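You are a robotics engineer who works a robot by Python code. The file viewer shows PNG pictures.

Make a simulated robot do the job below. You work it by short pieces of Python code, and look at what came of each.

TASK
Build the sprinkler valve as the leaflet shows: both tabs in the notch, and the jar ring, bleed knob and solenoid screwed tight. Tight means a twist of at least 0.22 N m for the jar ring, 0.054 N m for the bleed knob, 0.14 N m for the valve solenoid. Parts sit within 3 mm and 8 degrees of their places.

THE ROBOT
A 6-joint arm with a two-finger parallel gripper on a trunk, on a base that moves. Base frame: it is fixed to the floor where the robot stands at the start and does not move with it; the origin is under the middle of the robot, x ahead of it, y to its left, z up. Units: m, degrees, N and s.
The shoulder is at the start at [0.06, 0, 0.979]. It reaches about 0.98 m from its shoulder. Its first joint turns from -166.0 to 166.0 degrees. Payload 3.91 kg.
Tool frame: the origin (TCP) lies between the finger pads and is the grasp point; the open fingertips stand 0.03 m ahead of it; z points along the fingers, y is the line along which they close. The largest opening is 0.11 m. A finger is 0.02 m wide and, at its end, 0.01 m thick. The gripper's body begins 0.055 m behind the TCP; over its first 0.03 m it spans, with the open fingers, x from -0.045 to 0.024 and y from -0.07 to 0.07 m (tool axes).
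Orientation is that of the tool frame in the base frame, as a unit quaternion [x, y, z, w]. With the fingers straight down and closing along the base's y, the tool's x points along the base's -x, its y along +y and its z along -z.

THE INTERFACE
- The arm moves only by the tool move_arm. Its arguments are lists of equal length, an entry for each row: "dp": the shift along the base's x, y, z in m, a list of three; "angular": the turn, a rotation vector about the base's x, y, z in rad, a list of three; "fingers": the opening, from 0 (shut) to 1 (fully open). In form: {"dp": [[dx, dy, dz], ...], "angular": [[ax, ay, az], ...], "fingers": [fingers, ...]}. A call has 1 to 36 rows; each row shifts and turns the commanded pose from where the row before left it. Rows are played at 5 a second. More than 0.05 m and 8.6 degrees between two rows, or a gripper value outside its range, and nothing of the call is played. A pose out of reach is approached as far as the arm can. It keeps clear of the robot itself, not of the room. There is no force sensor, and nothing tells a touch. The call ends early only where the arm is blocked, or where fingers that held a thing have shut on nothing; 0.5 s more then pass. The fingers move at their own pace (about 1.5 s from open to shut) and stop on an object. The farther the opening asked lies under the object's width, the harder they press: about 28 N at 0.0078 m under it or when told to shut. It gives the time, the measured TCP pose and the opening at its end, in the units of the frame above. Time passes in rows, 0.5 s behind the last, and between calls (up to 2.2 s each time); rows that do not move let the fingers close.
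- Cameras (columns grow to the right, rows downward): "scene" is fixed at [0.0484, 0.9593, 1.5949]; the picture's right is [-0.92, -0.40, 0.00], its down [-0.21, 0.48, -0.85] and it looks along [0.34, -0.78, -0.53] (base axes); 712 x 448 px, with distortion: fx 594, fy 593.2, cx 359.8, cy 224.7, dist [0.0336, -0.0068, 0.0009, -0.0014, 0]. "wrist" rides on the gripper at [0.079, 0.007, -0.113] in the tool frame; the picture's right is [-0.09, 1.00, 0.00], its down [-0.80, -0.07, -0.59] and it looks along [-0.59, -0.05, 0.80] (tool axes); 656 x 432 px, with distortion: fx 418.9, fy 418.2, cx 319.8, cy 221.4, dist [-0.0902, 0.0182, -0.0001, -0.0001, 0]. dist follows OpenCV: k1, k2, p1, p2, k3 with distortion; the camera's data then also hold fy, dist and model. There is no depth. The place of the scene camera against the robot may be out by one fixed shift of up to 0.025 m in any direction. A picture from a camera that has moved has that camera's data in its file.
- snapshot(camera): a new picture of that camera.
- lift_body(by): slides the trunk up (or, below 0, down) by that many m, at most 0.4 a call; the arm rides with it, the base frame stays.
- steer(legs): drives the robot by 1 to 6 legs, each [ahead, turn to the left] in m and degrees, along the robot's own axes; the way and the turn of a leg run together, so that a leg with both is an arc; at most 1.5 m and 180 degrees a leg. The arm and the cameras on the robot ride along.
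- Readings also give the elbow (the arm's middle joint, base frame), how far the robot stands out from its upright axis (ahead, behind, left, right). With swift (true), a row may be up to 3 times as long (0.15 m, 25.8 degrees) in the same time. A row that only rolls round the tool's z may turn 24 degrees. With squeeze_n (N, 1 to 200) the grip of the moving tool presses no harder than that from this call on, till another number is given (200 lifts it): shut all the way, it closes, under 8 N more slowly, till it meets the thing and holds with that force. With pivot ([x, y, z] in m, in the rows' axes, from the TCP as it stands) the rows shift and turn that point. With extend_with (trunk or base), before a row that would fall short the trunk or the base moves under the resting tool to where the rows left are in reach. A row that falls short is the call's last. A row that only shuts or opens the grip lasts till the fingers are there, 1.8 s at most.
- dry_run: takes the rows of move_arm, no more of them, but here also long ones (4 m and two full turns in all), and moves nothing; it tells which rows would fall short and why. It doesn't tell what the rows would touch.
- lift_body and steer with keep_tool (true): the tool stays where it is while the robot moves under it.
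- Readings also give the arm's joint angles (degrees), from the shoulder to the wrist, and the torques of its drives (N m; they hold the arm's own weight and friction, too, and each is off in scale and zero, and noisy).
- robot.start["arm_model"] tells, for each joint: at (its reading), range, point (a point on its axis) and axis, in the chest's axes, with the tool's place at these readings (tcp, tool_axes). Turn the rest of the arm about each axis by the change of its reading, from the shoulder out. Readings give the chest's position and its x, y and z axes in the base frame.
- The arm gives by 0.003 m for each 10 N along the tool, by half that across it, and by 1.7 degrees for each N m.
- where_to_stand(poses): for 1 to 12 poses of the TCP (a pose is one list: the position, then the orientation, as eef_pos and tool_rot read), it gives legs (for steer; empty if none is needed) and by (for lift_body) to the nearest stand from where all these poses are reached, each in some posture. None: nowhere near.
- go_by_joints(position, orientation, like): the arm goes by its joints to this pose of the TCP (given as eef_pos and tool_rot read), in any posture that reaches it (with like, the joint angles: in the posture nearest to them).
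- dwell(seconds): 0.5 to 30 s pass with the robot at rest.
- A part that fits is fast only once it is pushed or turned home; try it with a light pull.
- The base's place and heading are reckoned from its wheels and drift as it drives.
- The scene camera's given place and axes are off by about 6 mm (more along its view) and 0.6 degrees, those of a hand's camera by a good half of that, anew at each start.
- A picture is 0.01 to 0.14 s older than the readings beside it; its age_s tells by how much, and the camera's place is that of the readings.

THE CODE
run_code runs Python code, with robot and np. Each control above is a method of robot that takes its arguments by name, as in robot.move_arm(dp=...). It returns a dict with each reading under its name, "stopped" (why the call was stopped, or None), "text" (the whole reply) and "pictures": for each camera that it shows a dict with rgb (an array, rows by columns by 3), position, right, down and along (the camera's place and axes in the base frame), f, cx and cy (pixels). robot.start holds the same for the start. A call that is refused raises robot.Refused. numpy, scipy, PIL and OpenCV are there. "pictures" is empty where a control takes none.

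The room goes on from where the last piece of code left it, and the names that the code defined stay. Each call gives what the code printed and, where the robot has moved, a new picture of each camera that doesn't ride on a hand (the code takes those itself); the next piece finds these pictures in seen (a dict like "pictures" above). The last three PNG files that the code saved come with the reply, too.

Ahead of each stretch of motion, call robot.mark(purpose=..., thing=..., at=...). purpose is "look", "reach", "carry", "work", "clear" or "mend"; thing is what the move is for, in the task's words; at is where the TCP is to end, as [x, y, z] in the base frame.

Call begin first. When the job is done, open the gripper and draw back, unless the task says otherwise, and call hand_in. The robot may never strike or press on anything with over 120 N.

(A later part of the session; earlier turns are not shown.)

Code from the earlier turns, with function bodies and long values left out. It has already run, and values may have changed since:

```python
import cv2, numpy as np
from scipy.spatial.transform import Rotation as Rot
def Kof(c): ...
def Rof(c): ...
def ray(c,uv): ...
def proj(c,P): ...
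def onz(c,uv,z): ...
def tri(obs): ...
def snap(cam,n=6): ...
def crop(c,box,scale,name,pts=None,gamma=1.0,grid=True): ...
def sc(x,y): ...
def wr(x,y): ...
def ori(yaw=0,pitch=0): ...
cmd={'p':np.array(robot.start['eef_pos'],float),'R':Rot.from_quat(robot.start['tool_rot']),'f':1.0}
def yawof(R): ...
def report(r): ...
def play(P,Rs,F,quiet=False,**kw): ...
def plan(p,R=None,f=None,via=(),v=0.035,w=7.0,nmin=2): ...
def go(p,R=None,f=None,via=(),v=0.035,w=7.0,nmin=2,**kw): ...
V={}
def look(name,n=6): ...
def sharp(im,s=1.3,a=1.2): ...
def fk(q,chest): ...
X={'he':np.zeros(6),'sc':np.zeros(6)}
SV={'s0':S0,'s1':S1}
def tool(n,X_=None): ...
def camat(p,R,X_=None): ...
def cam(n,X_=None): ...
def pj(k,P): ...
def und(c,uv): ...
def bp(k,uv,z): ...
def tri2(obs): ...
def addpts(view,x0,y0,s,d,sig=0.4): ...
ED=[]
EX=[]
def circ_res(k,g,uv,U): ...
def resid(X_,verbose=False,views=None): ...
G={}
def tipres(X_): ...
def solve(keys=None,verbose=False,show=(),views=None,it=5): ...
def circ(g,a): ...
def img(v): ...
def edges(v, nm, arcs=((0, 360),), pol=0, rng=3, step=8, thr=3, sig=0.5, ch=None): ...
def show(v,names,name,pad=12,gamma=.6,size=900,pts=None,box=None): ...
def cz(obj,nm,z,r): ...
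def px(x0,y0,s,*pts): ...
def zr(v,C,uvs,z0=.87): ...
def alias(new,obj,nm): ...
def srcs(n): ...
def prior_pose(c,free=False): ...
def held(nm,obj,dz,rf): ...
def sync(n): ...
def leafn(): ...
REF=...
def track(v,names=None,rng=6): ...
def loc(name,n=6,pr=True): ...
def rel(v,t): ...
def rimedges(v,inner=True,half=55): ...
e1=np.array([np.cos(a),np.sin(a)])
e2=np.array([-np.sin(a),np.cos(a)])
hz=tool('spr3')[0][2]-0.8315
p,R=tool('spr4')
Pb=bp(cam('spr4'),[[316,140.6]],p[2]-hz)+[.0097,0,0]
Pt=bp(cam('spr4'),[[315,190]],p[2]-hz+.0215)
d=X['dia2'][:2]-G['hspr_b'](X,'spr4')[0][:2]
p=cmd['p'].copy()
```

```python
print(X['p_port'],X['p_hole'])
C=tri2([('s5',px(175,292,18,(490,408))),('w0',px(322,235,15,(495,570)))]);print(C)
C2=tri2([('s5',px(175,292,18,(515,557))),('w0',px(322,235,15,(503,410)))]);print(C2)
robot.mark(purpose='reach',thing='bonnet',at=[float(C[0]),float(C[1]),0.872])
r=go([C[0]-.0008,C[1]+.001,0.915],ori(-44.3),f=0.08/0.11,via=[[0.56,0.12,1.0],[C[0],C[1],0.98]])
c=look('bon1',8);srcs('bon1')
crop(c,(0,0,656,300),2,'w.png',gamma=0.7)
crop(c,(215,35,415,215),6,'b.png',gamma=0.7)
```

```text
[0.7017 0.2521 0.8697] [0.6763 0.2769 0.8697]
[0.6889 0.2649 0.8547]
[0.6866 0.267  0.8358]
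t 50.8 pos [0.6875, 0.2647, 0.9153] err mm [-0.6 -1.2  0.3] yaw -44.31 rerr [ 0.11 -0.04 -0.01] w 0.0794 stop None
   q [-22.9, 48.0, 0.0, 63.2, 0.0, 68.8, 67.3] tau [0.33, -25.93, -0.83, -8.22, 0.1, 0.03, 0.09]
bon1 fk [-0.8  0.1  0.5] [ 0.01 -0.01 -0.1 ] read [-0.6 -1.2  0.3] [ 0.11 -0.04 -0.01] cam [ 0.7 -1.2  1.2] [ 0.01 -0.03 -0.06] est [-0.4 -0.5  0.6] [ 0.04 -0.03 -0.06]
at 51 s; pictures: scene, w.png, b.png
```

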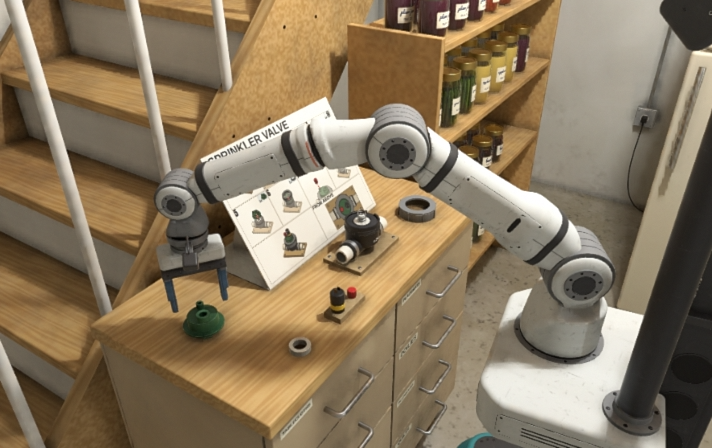

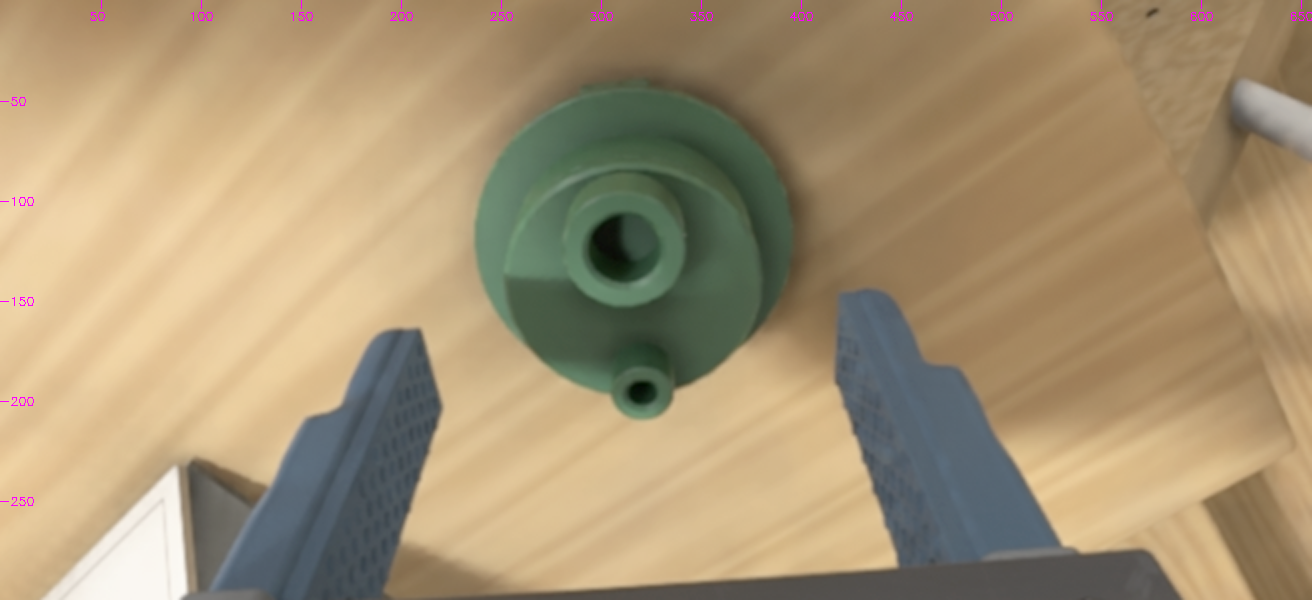

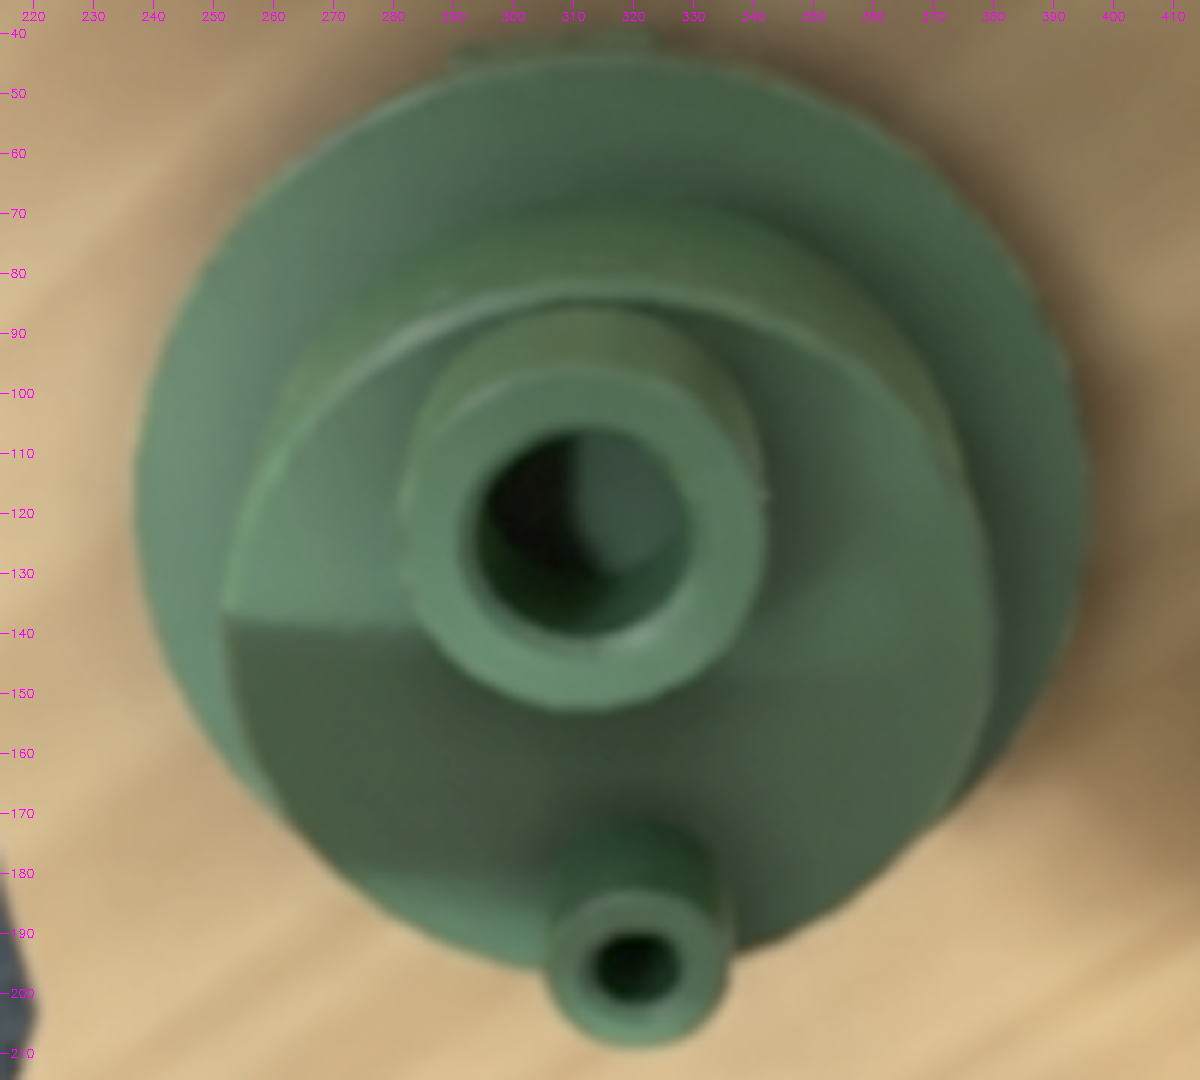

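```python
addpts('bon1',215,35,6,dict(hole=(583,531),port=(637,968)));addpts('bon1',0,0,2,dict(cL=(177,465),fL=(163,499)),.5)
solve(['v_bon1','p_hole','p_port'],show='all')
X['bon']=np.array([.6868,.2668,.837]);X['a_bon']=np.array([135.7,0,0])
BG={'fl':(0,0,.039),'dt':(0,.021,.028),'so':(.014,.033,.0125),'si':(.014,.032,.0075),'po':(-.021,.033,.007),'pi':(-.021,.032,.003)}
for k_,(x_,z_,r_) in BG.items(): X['bg_'+k_]=np.array([z_,r_])
X['bg_x']=np.array([.014,-.021])
def bonmodel(pre,posef):
    for k_ in BG:
        def g(X_,v,k_=k_):
            p,R=posef(X_,v);x_=X_['bg_x'][0] if k_[0]=='s' else X_['bg_x'][1] if k_[0]=='p' else 0
            return p+R.apply([x_,0,X_['bg_'+k_][0]]),X_['bg_'+k_][1],R.apply([0,0,1.])
        G[pre+k_]=g
bonmodel('b_',lambda X_,v:(X_['bon'],Rot.from_euler('ZYX',X_['a_bon'],degrees=True)))
EX.append(lambda X_:[X_['bg_fl'][0]/1e-5,X_['a_bon'][2]/0.5])
def manual(v,nm,uv,sig=.6):
    ED[:]=[e for e in ED if not(e[0]==v and e[1]==nm)];ED.append((v,nm,uv,und(cam(v)['c'],uv),sig))
manual('bon1','b_fl',px(215,35,6,(134,500),(590,52),(1093,510),(262,190),(965,190),(205,735),(1010,740)))
manual('bon1','b_dt',px(215,35,6,(222,620),(590,278),(998,640),(400,915),(540,970),(850,905),(330,385)))
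manual('bon1','b_so',px(215,35,6,(401,540),(580,364),(768,540),(582,711)))
manual('bon1','b_si',px(215,35,6,(475,535),(585,424),(692,530),(582,637)))
manual('bon1','b_po',px(215,35,6,(548,970),(637,888),(729,968),(638,1050)))
manual('bon1','b_pi',px(215,35,6,(595,969),(637,932),(680,968),(638,1004)))
manual('w0','b_fl',px(322,235,15,(108,420),(500,113),(897,370),(200,225),(150,560)))
manual('w0','b_dt',px(322,235,15,(530,785),(700,722),(260,680),(500,350)))
manual('s5','b_fl',px(175,292,18,(143,610),(890,500),(400,812),(800,690),(830,390)))
manual('s5','b_dt',px(175,292,18,(212,440),(580,235),(765,350),(430,590),(690,510)))
EX.append(lambda X_:np.r_[G['b_si'](X_,0)[0]-X_['p_hole'],G['b_pi'](X_,0)[0]-X_['p_port']]/2e-4)
BK=['bon','a_bon','bg_x']+['bg_'+k for k in BG]
solve(BK+['v_bon1','p_hole','p_port'],show='all')
gr=[-1,1,0]
print(edges('bon1','b_fl',((10,115),(160,262)),pol=-1,ch=gr,rng=2,thr=2),edges('bon1','b_dt',((-90,-62),(-25,0)),pol=-1,ch=gr,rng=2,thr=2,step=4))
E=ED[-1];manual('bon1','b_dt',np.vstack([E[2],px(215,35,6,(222,620),(590,278),(998,640),(330,385),(860,375),(245,745))]))
print(edges('bon1','b_si',pol=1,rng=2,step=15,thr=1),edges('bon1','b_pi',pol=1,rng=2,step=30,thr=1))
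print(edges('w0','b_fl',((90,118),(155,295)),pol=-1,ch=gr,rng=2,thr=2,step=12),edges('s5','b_fl',((30,118),(155,240)),pol=-1,ch=gr,rng=2,thr=2,step=12))
solve(BK+['v_bon1','p_hole','p_port'],show='all')
N=['b_'+k for k in BG];show('bon1',N,'a.png');show('w0',N,'b.png');show('s5',N,'c.png')
```

```text
v_bon1 [-0.24  0.57 -0.71  0.04 -0.01 -0.02] +- [0.22 0.33 0.38 0.07 0.07 0.06]
p_hole [676.28 276.8  869.71] +- [0.4  0.35 0.81]
p_port [701.97 252.29 869.49] +- [0.32 0.25 0.42]
chi2 703.6 1374
bon [687.56 266.25 835.33] +- [0.33 0.29 0.66]
a_bon [136.38  -0.57  -0.08] +- [0.29 0.71 0.21]
bg_x [ 15.93 -19.62] +- [0.61 0.58]
bg_fl [ 0.   39.19] +- [0.01 0.18]
bg_dt [20.98 29.  ] +- [0.57 0.22]
bg_so [36.27 12.35] +- [1.15 0.15]
bg_si [34.29  7.5 ] +- [1.02 0.14]
bg_po [34.5   7.03] +- [0.93 0.16]
bg_pi [34.2   3.23] +- [0.83 0.15]
v_bon1 [-0.34  0.72 -0.86  0.03  0.   -0.  ] +- [0.22 0.29 0.37 0.07 0.07 0.06]
p_hole [676.18 276.97 869.76] +- [0.37 0.33 0.8 ]
p_port [701.94 252.41 869.34] +- [0.3  0.23 0.41]
chi2 727.1 1431
27 14
24 12
15 16
bon [687.48 266.28 835.65] +- [0.24 0.19 0.36]
a_bon [136.38   1.03   0.08] +- [0.19 0.51 0.13]
bg_x [ 14.82 -20.56] +- [0.49 0.44]
bg_fl [-0.   39.04] +- [0.01 0.11]
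bg_dt [21.58 28.6 ] +- [0.38 0.17]
bg_so [35.67 12.34] +- [0.98 0.15]
bg_si [34.12  7.49] +- [0.86 0.06]
bg_po [33.35  7.01] +- [0.72 0.16]
bg_pi [33.08  3.36] +- [0.61 0.07]
v_bon1 [-0.42  1.02 -0.82  0.02  0.01  0.01] +- [0.2  0.23 0.34 0.06 0.07 0.06]
p_hole [676.23 277.05 869.46] +- [0.35 0.32 0.79]
p_port [701.97 252.53 869.11] +- [0.27 0.22 0.4 ]
chi2 755.7 1513
a.png origin 224 30 scale 4
b.png origin 315 230 scale 11
c.png origin 170 288 scale 13
at 51 s; pictures: a.png, b.png, c.png
```

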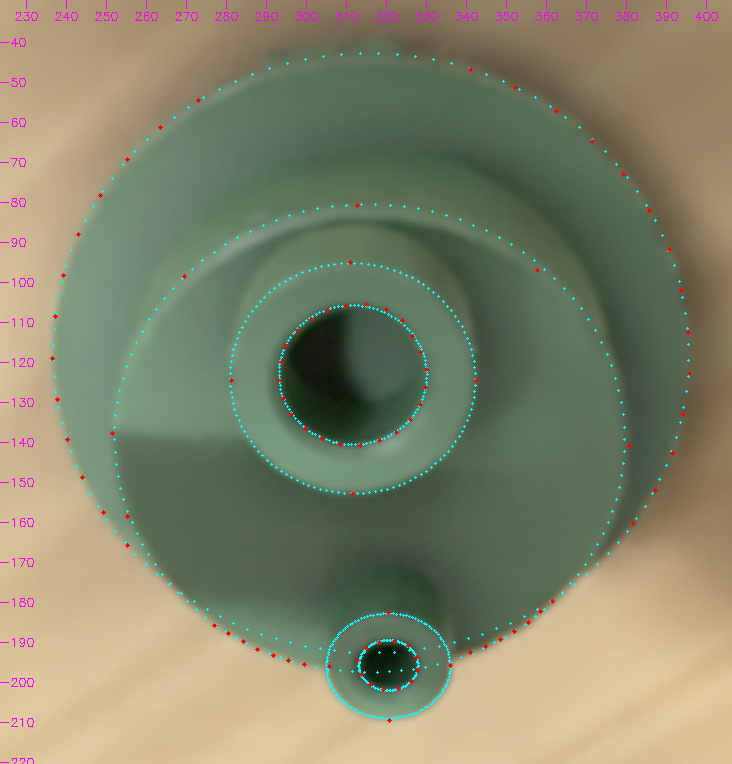

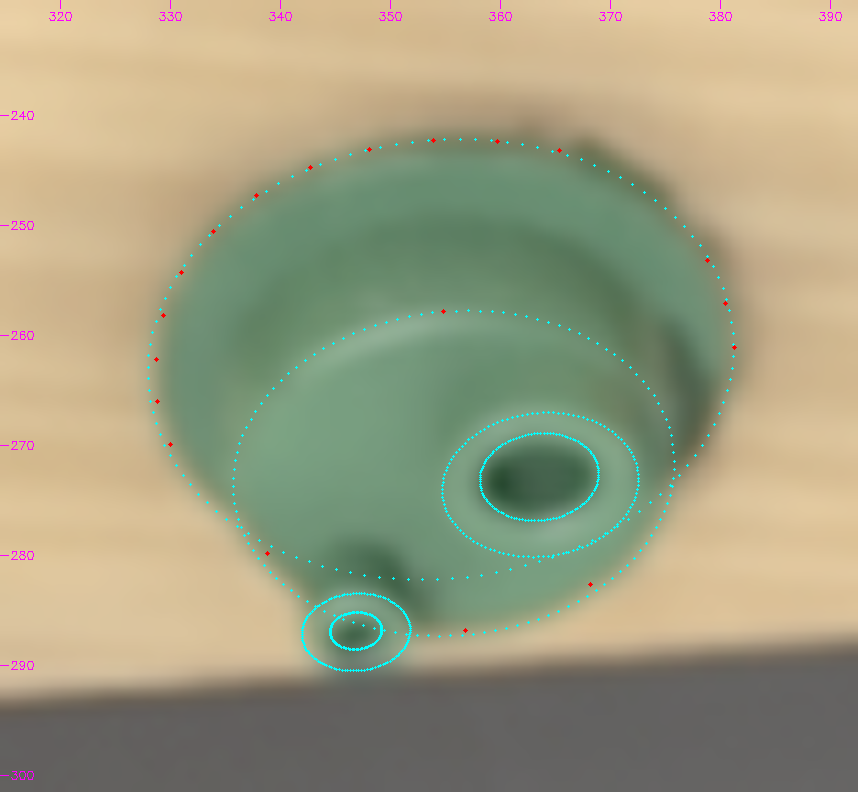

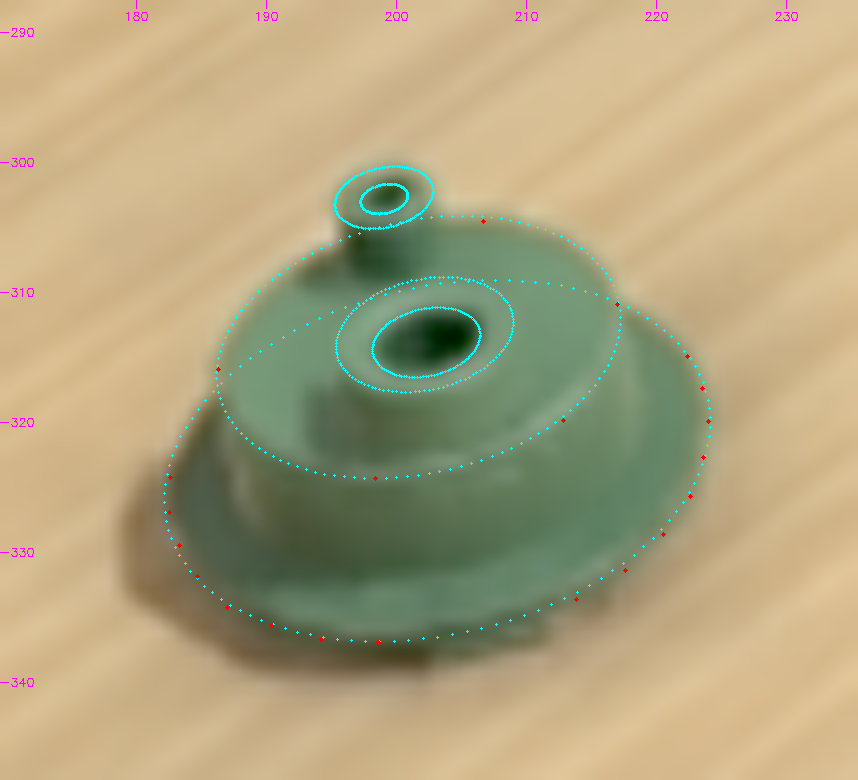

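```python
EX[-2]=lambda X_:[X_['bg_fl'][0]/1e-5,X_['a_bon'][2]/0.05,X_['a_bon'][1]/0.05]
solve(BK+['v_bon1','p_hole','p_port'],show=BK)
r=go(rel('bon1',np.r_[X['bon'][:2],0.8715]),ori(-43.6),f=0.072/0.11,v=0.014)
c=look('bon2',6)
def bonedges(v,pre,rng=3):
    y=yawof(tool(v)[1])+180
    return edges(v,pre+'fl',((y-70,y-20),(y+20,y+70)),pol=-1,ch=gr,rng=rng,thr=2),edges(v,pre+'si',pol=1,rng=rng,step=15,thr=1),edges(v,pre+'pi',pol=1,rng=rng,step=30,thr=1)
print(bonedges('bon2','b_',4));solve(['v_bon2'],views=['bon2'],verbose=True);srcs('bon2');print(tool('bon2')[0],X['bon'])
show('bon2',N,'b.png',pad=25,size=1100)
```

```text
bon [687.52 266.32 835.49] +- [0.25 0.19 0.34]
a_bon [136.37   0.01   0.01] +- [0.19 0.05 0.05]
bg_x [ 15.4  -19.99] +- [0.37 0.33]
bg_fl [-0.   39.13] +- [0.01 0.1 ]
bg_dt [21.11 28.87] +- [0.28 0.12]
bg_so [35.38 12.41] +- [0.93 0.14]
bg_si [33.89  7.53] +- [0.82 0.06]
bg_po [33.82  7.05] +- [0.66 0.16]
bg_pi [33.56  3.38] +- [0.54 0.07]
chi2 759.8 1514
t 52.1 pos [0.6882, 0.2654, 0.8702] err mm [-0.1 -0.4 -1.4] yaw -43.79 rerr [ 0.11 -0.04 -0.19] w 0.0724 stop None
   q [-22.9, 50.5, 0.0, 65.5, 0.0, 63.9, 66.7] tau [0.07, -26.52, -1.0, -7.98, 0.12, 0.01, 0.15]
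(14, 11, 6)
  edge bon2 b_fl 14 mean -0.01 sd 0.45
  edge bon2 b_si 11 mean -0.03 sd 0.84
  edge bon2 b_pi 6 mean 0.04 sd 0.24
chi2 115.4 199
bon2 fk [0.  0.7 0. ] [ 0.04 -0.1  -0.2 ] read [-0.1 -0.4 -1.4] [ 0.11 -0.04 -0.19] cam [ 1.4 -0.7 -0.7] [-0.02 -0.06 -0.28] est [-0.7  0.6 -1.4] [ 0.03 -0.06 -0.26]
[0.6876 0.2664 0.8702] [0.6875 0.2663 0.8355]
b.png origin 192 47 scale 4
at 52 s; pictures: scene, b.png
```

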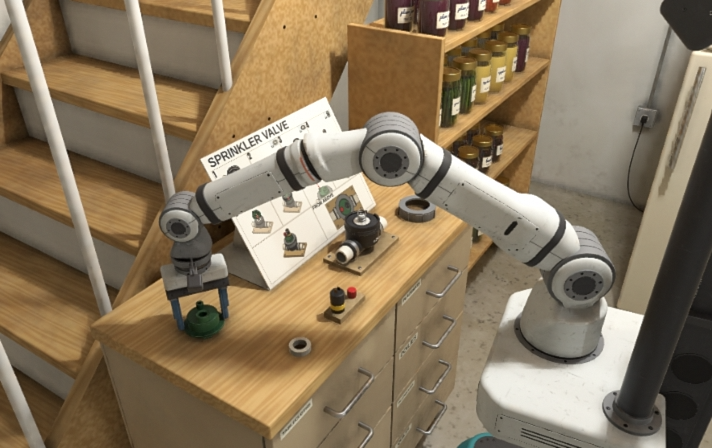

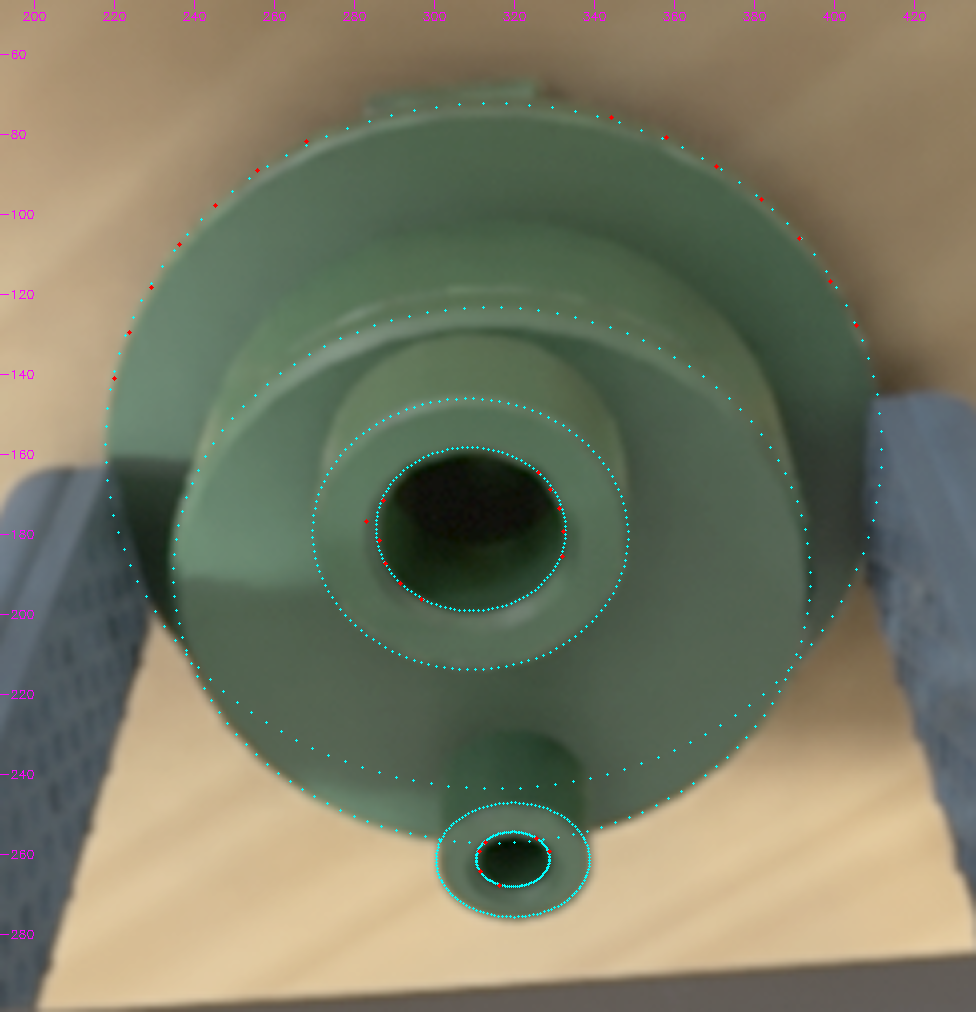

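```python
p=cmd['p'].copy()
r=play([p,p],[cmd['R']]*2,[0.063/0.11,0],squeeze_n=25)
c=look('bon3',4)
assert 0.052<r['width']<0.060
robot.mark(purpose='carry',thing='bonnet',at=[0.511,-0.0883,0.951])
r=go([0.5108,-0.0873,0.981],ori(81.1),via=[[0.688,0.266,0.96],[0.56,0.16,1.015],[0.5108,-0.0873,1.02]],v=0.035)
c=loc('bon4',8)
X['hbon']=np.array([0,0,.0348]);X['a_hbon']=np.zeros(3)
def hbonpose(X_,v):
    p,R=tool(v,X_);return p+R.apply(X_['hbon']),R*Rot.from_euler('x',180,degrees=True)*Rot.from_euler('ZYX',X_['a_hbon'],degrees=True)
bonmodel('hb_',hbonpose);HN=['hb_'+k for k in BG]
show('bon3',HN,'a.png',box=(190,20,440,290),size=1100)
show('bon4',HN+['rim_o'],'b.png',box=(190,20,440,290),size=1100,gamma=.5)
```

```text
t 53.3 pos [0.687, 0.2658, 0.8709] err mm [-1.3  0.  -0.7] yaw -43.94 rerr [ 0.11 -0.04 -0.34] w 0.057 stop None
   q [-22.9, 50.5, 0.0, 65.5, 0.0, 64.0, 66.7] tau [0.35, -25.47, -0.79, -8.37, 0.07, 0.24, 0.14]
t 58.7 pos [0.5126, -0.0876, 0.981] err mm [ 1.8 -0.3  0. ] yaw 81.08 rerr [ 0.01  0.16 -0.02] w 0.057 stop None
   q [11.0, 13.7, 0.0, 109.9, -0.1, 56.4, -92.2] tau [0.89, -14.45, -0.99, -8.28, 0.07, 0.14, 0.08]
track bon4 []
bon4 fk [ 1.1  0.1 -0.1] [-0.08  0.01  0.15] read [ 1.8 -0.3  0. ] [ 0.01  0.16 -0.02] cam [ 0.2 -0.7 -0.7] [-0.    0.15  0.17] est [ 1.  -0.2 -0.2] [-0.02  0.11  0.1 ]
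tool [ 0.5118 -0.0875  0.9808] yaw 81.20
a.png origin 190 20 scale 4
b.png origin 190 20 scale 4
at 59 s; pictures: scene, a.png, b.png
```

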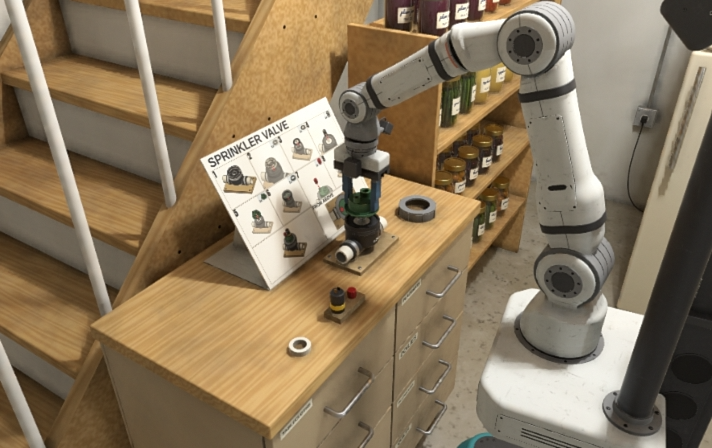

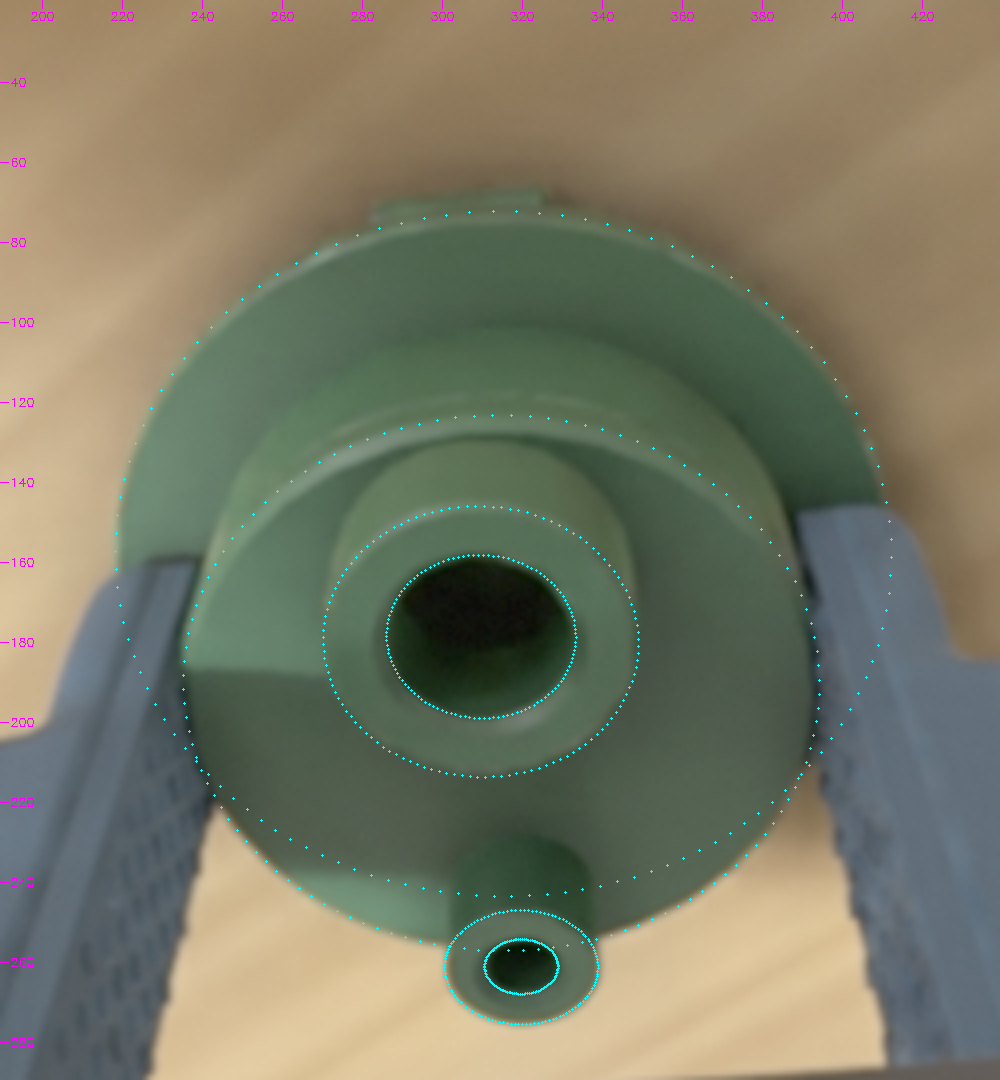

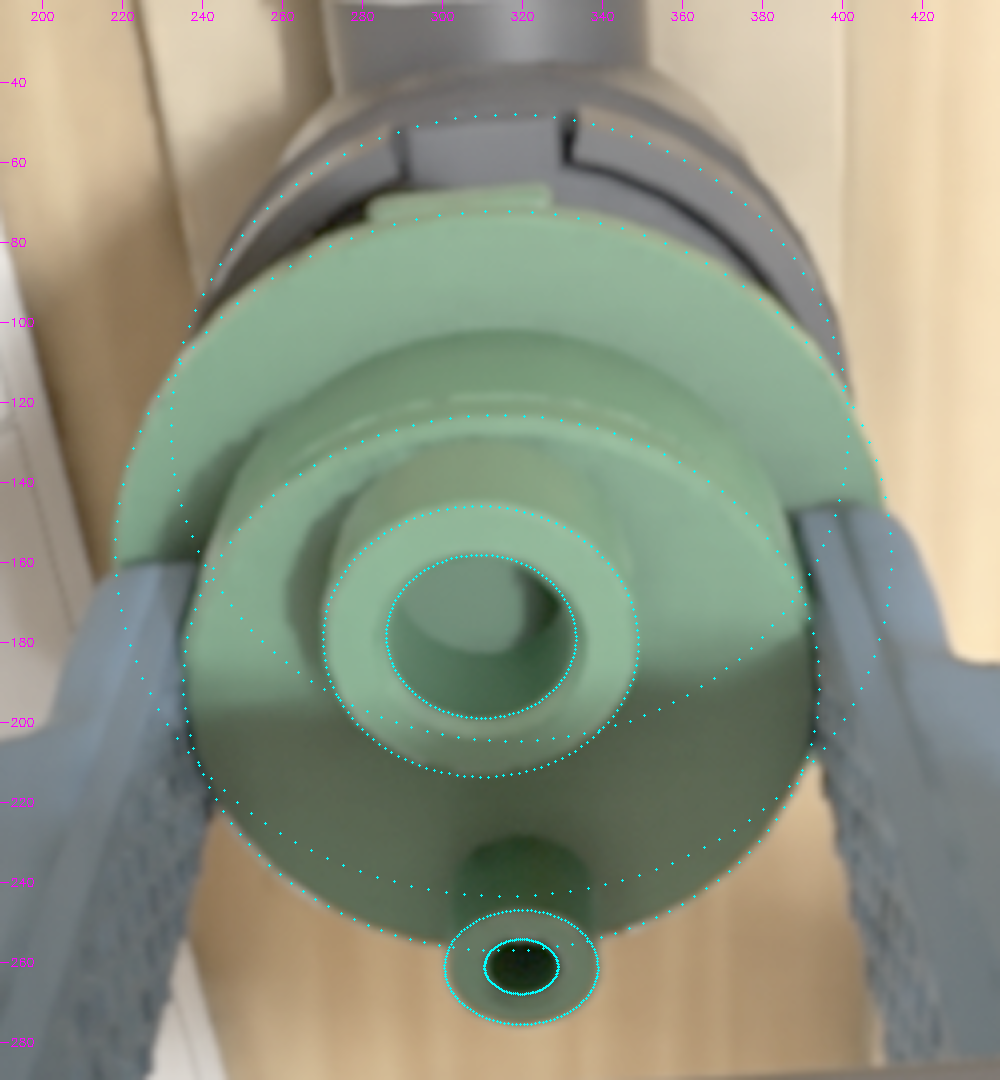

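```python
def rim2(v,rng=3): return edges(v,'rim_o',((-150,-116),(-81,-45)),pol=1,step=4,thr=.7,rng=rng,ch=[1,0,-1])
print(rim2('bon4'),bonedges('bon4','hb_'))
EX.append(lambda X_:np.r_[X_['a_hbon'][1:]/.1,X_['hbon'][1]/2e-4])
solve(['v_bon4','hbon','a_hbon'],views=['bon4'],verbose=True,show='all');srcs('bon4')
p,R=hbonpose(X,'bon4');print(p,R.as_euler('ZYX',degrees=True),X['body'])
P=bp(cam('bon4'),px(190,20,4,(369,201),(551,184)),p[2]-.005)[:,:2]-p[:2];print(P@e1,P@e2)
P=bp(cam('bon4'),px(190,20,4,(390,140),(580,122)),X['rim_o'][0])[:,:2]-X['body'];print(P@e1,P@e2)
show('bon4',HN+['rim_o'],'b.png',box=(0,0,656,300),size=2000,pts=[X[k] for k in X if k.startswith('p_')])
```

```text
17 (14, 24, 12)
  edge bon4 rim_o 17 mean -0.36 sd 1.38
  edge bon4 hb_fl 14 mean 0.09 sd 0.27
  edge bon4 hb_si 24 mean -0.37 sd 0.76
  edge bon4 hb_pi 12 mean 0.16 sd 0.15
v_bon4 [ 0.33 -0.43 -0.32 -0.   -0.    0.  ] +- [0.13 0.14 0.46 0.07 0.07 0.07]
hbon [-0.13  0.03 34.93] +- [0.09 0.05 0.16]
a_hbon [0.27 0.13 0.03] +- [0.16 0.09 0.08]
chi2 287.6 244
bon4 fk [ 1.1  0.1 -0.1] [-0.08  0.01  0.15] read [ 1.8 -0.3  0. ] [ 0.01  0.16 -0.02] cam [ 0.2 -0.7 -0.7] [-0.    0.15  0.17] est [ 1.4 -0.6 -0.6] [-0.03  0.1   0.1 ]
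[ 0.5121 -0.0878  0.9455] [-98.5253   0.0894  -0.0667] [ 0.511  -0.0883]
[0.0397 0.0396] [ 0.0085 -0.0081]
[0.038 0.038] [ 0.0093 -0.0105]
b.png origin 0 0 scale 3
at 59 s; pictures: b.png
```

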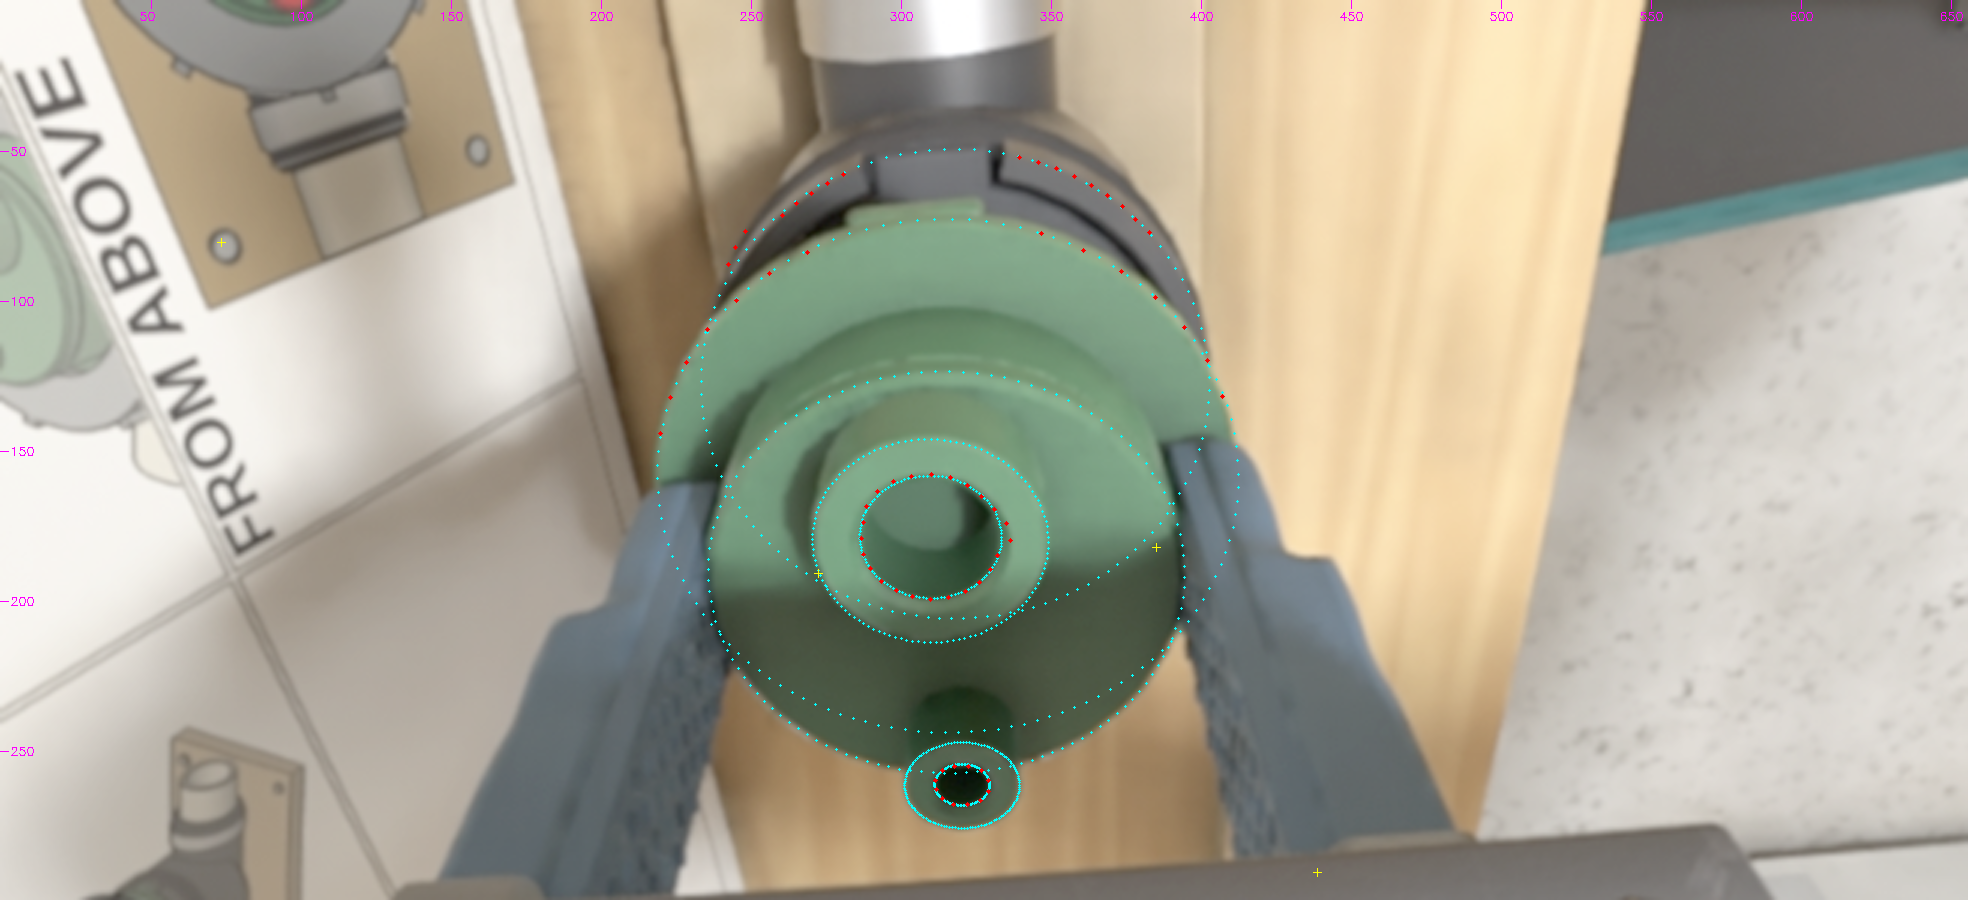

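```python
import time
def rim2(v,rng=3): return edges(v,'rim_o',((-146,-116),(-81,-62)),pol=1,step=3,thr=.7,rng=rng,ch=[1,0,-1])
print(rim2('bon4'))
addpts('bon4',0,0,3,dict(ls=(225,246),l2=(477,150)));addpts('body1',50,0,3,dict(l2=(661,662)));addpts('dia7',211,25,4,dict(l2=(480,748)));addpts('spr7',220,22,4,dict(l2=(177,688)))
REF['ls']=('bon4','l',.007);REF['l2']=('bon4','l',.007)
t=time.time();solve(show=('he','body','hbon','a_hbon','rim_o','tip','dia2'),it=2);print(time.time()-t);srcs('bon4')
p,R=hbonpose(X,'bon4');print(p,R.as_euler('ZYX',degrees=True),X['body'])
d=X['body']-p[:2];print(d)
r=go(cmd['p']+np.r_[d,-0.022],ori(80.8),via=[cmd['p']+np.r_[d,-0.004]],v=0.007)
c=loc('bon5',6);print(rim2('bon5'));solve(['v_bon5'],views=['bon5'],verbose=True)
p,R=hbonpose(X,'bon5');print(p,R.as_euler('ZYX',degrees=True),X['body'])
show('bon5',HN+['rim_o'],'b.png',box=(190,20,440,290),size=1100,gamma=.5)
```

```text
17
he [ 4.76  3.11 -1.23 -0.1  -0.03  0.24] +- [0.27 0.18 0.8  0.04 0.06 0.05]
tip [ 9.34 29.73] +- [0.23 0.8 ]
body [510.51 -88.38] +- [0.22 0.15]
rim_o [915.86  39.08] +- [0.84 0.08]
dia2 [511.22 -87.94 911.59] +- [0.32 0.27 1.13]
hbon [ 0.19 -0.02 34.99] +- [0.31 0.1  0.97]
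a_hbon [0.21 0.07 0.02] +- [0.19 0.1  0.09]
chi2 859.7 1637
6.350952863693237
bon4 fk [ 1.1  0.1 -0.1] [-0.08  0.01  0.15] read [ 1.8 -0.3  0. ] [ 0.01  0.16 -0.02] cam [ 0.2 -0.7 -0.7] [-0.    0.15  0.17] est [ 1.2 -0.5 -0.4] [-0.04  0.12  0.08]
[ 0.512  -0.0881  0.9457] [-98.6104   0.0168  -0.0928] [ 0.5105 -0.0884]
[-0.0014 -0.0003]
t 60.0 pos [0.5091, -0.089, 0.9581] err mm [-0.3 -1.4 -0.9] yaw 81.08 rerr [-0.07  0.09  0.28] w 0.057 stop None
   q [11.2, 15.0, 0.0, 112.0, 0.0, 53.2, -92.3] tau [0.61, -15.78, -0.96, -7.57, 0.08, 0.02, 0.12]
track bon5 [('ls', [1.0, -0.5], 0.94), ('l2', [0.7, -0.8], 0.92)]
chi2 60.5 187
bon5 fk [-0.5 -0.4 -0.4] [0.04 0.19 0.3 ] read [-0.3 -1.4 -0.9] [-0.07  0.09  0.28] cam [-0.5 -1.7 -0. ] [0.08 0.11 0.2 ] est [-0.  -0.9 -0.2] [0.03 0.11 0.26]
tool [ 0.5093 -0.0885  0.9588] yaw 81.06
13
  edge bon5 rim_o 13 mean -0.00 sd 1.08
chi2 124.2 200
[ 0.5088 -0.0888  0.9244] [-98.7411   0.0713  -0.077 ] [ 0.5105 -0.0884]
b.png origin 190 20 scale 4
at 60 s; pictures: scene, b.png
```

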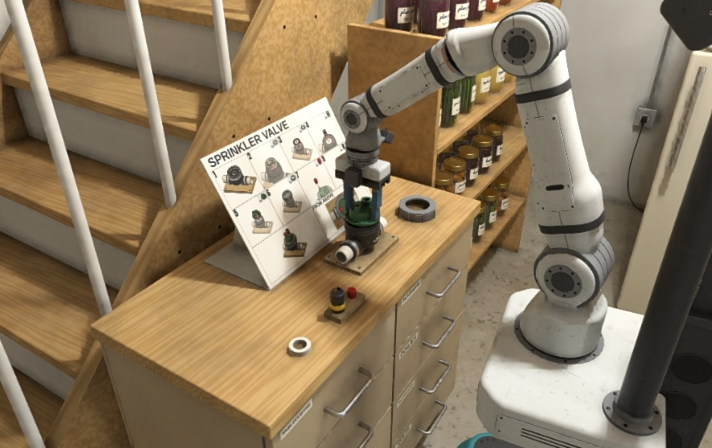

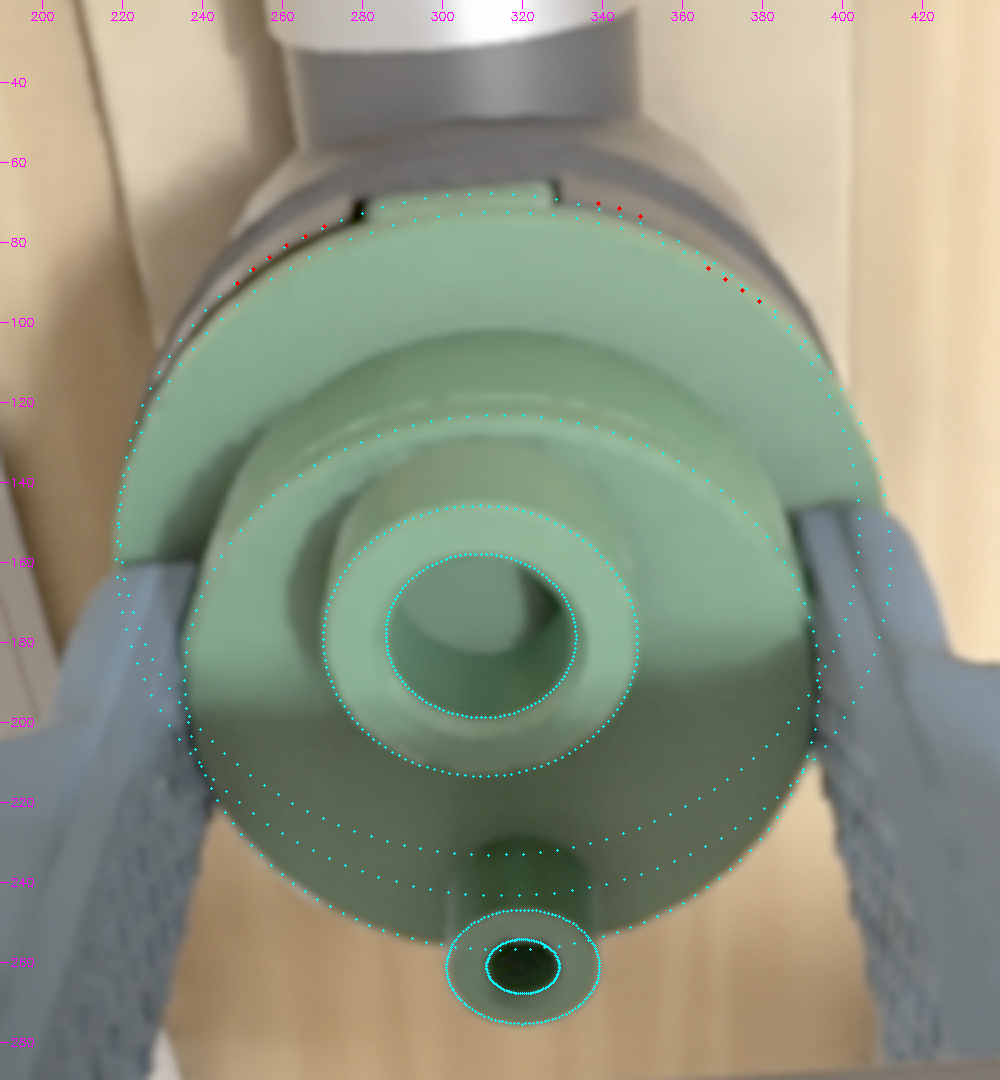

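```python
ED[:]=[e for e in ED if e[0]!='bon5'];solve(['v_bon5'],views=['bon5']);print(hbonpose(X,'bon5')[0])
p=cmd['p'].copy()
r=play([p+[.0008,0.0001,-.0005],p+[.0008,0.0001,-.003],p+[.0008,0.0001,-.006],p+[.0008,0.0001,-.0088]],[cmd['R']]*4,[0]*4)
c=loc('bon6',6)
p,R=hbonpose(X,'bon6');print(p,R.as_euler('ZYX',degrees=True),X['body'])
show('bon6',HN+['rim_o'],'b.png',box=(190,20,440,290),size=1100,gamma=.5)
SV['s6']=snap('scene',8);crop(SV['s6'],(335,185,395,245),16,'s.png',gamma=.5)
```

```text
chi2 60.5 187
[ 0.5092 -0.0887  0.9238]
t 61.0 pos [0.5113, -0.0887, 0.9527] err mm [ 1.1 -1.2  2.5] yaw 81.08 rerr [-0.09 -0.07  0.28] w 0.057 stop None
   q [11.1, 15.7, 0.0, 112.1, 0.0, 52.2, -92.2] tau [0.34, -11.37, -0.95, -5.61, 0.13, -0.22, 0.09]
track bon6 [('ls', [-0.4, -0.2], 0.94), ('l2', [-0.6, -0.7], 0.93)]
chi2 61.9 193
bon6 fk [ 0.9 -0.1  2.4] [-0.   -0.01  0.3 ] read [ 1.1 -1.2  2.5] [-0.09 -0.07  0.28] cam [ 0.2 -1.3  2.4] [-0.03  0.14  0.24] est [ 0.7 -0.5  2.4] [-0.01  0.03  0.26]
tool [ 0.5108 -0.088   0.9526] yaw 81.06
[ 0.5108 -0.0882  0.9176] [-98.7291   0.0598  -0.0048] [ 0.5105 -0.0884]
b.png origin 190 20 scale 4
at 61 s; pictures: scene, b.png, s.png
```

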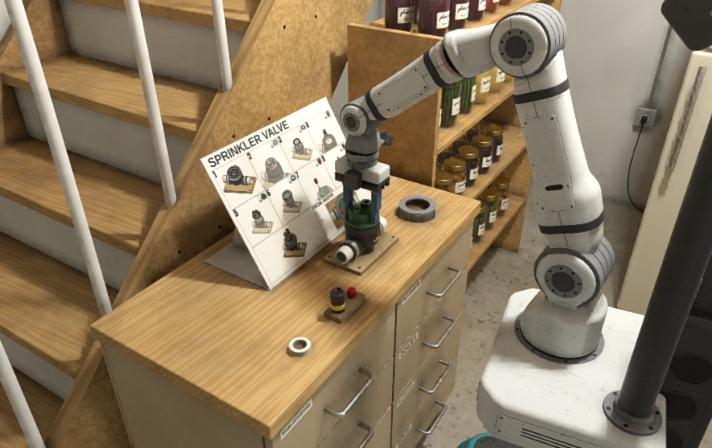

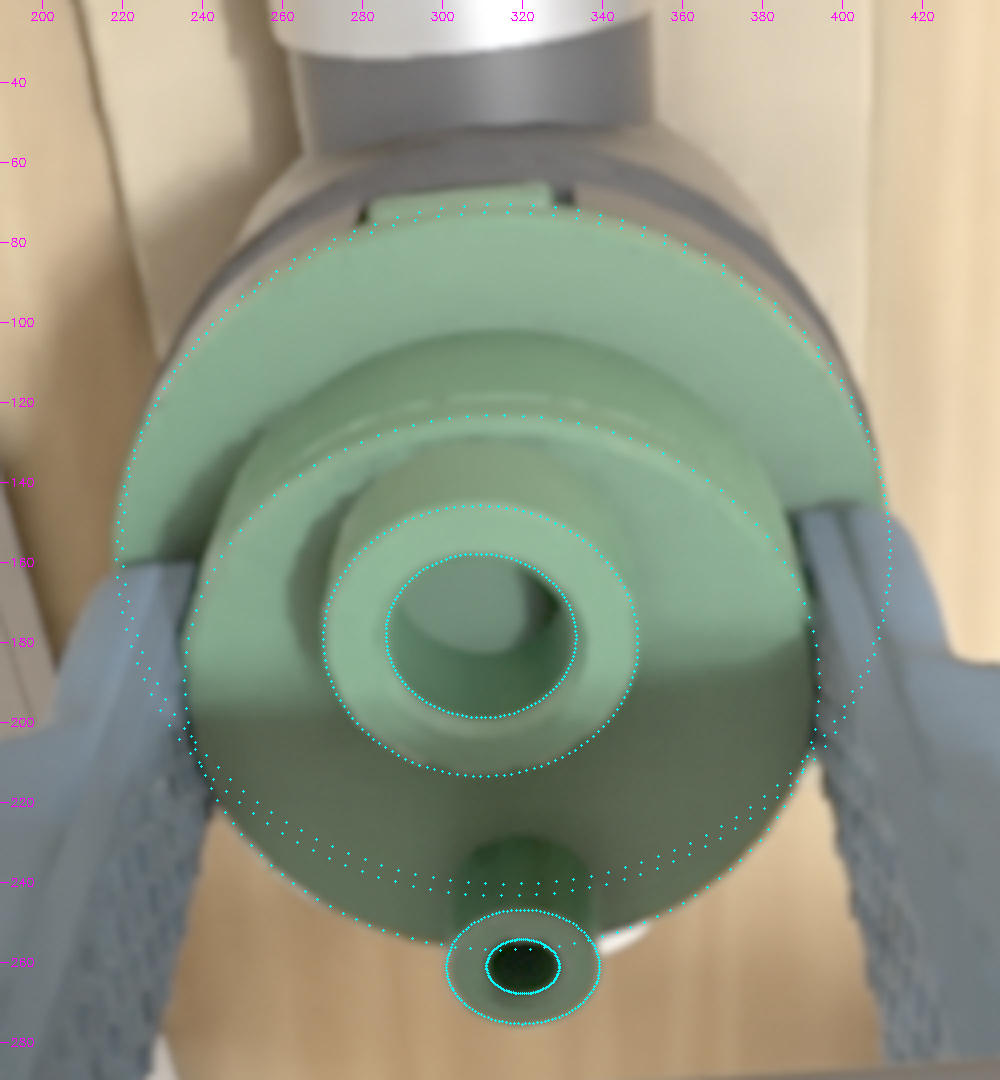

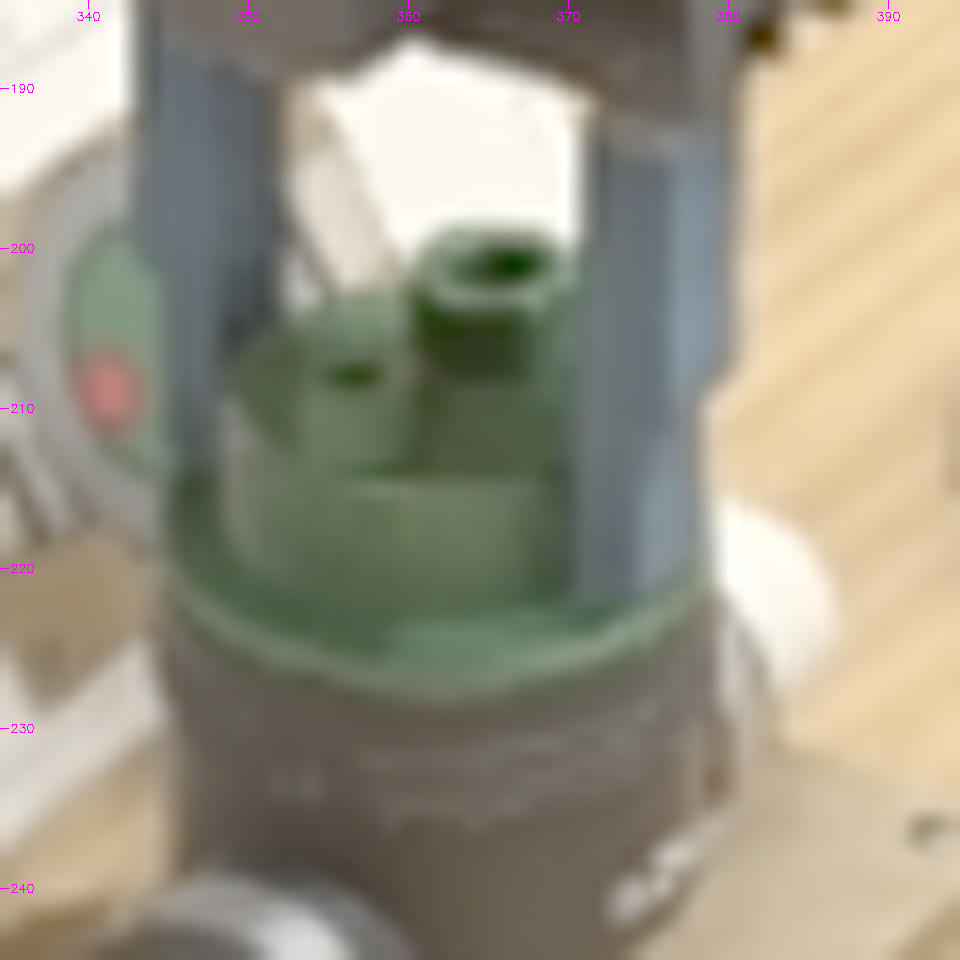

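```python
robot.mark(purpose='clear',thing='bonnet',at=[0.511,-0.088,1.005])
p=cmd['p'].copy()
r=play([p+[0,0,.001],p+[0,0,.003],p+[0,0,.01],p+[0,0,.026],p+[0,0,.045],p+[0,0,.055]],[cmd['R']]*6,[1.0]*6)
c=loc('bon7',8)
X['bon2']=np.array([.5107,-.0883,.9176]);X['a_bon2']=np.array([-98.7,0,0])
bonmodel('b2_',lambda X_,v:(X_['bon2'],Rot.from_euler('ZYX',X_['a_bon2'],degrees=True)));B2=['b2_'+k for k in BG]
print(bonedges('bon7','b2_'));solve(['v_bon7','bon2','a_bon2'],views=['bon7'],show='all',verbose=True)
show('bon7',B2,'b.png',pad=25,size=1000,gamma=.5)
SV['s7']=snap('scene',12);crop(SV['s7'],(390,188,442,228),20,'s.png',gamma=.7)
crop(V['body1'],(0,15,80,175),6,'a.png',gamma=.7)
```

```text
t 62.7 pos [0.5113, -0.0892, 1.0042] err mm [ 1.1 -1.7 -1. ] yaw 80.76 rerr [ 0.01  0.16 -0.04] w 0.1096 stop None
   q [11.1, 12.1, 0.0, 108.0, 0.0, 60.0, -91.9] tau [0.39, -14.22, -0.91, -8.28, 0.08, 0.16, 0.11]
track bon7 [('ls', [0.2, -1.1], 0.97), ('l2', [0.2, -1.3], 0.96)]
chi2 62.3 199
bon7 fk [ 0.7 -0.1 -0.4] [ 0.02  0.09 -0.  ] read [ 1.1 -1.7 -1. ] [ 0.01  0.16 -0.04] cam [ 0.6 -1.8 -0.2] [-0.02  0.24  0.05] est [ 1.  -0.5 -0.4] [0.03 0.14 0.01]
tool [ 0.5112 -0.088   1.0048] yaw 80.81
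(14, 24, 11)
  edge bon7 b2_fl 14 mean -0.01 sd 0.26
  edge bon7 b2_si 24 mean -0.14 sd 0.30
  edge bon7 b2_pi 11 mean -0.07 sd 0.16
v_bon7 [ 0.27  0.43  0.16  0.03 -0.02  0.01] +- [0.28 0.21 0.4  0.07 0.07 0.07]
bon2 [510.63 -88.6  918.19] +- [0.25 0.2  0.51]
a_bon2 [-99.06   0.17  -0.36] +- [0.22 0.21 0.2 ]
chi2 78.2 248
b.png origin 214 12 scale 4
at 63 s; pictures: scene, b.png, s.png, a.png
```

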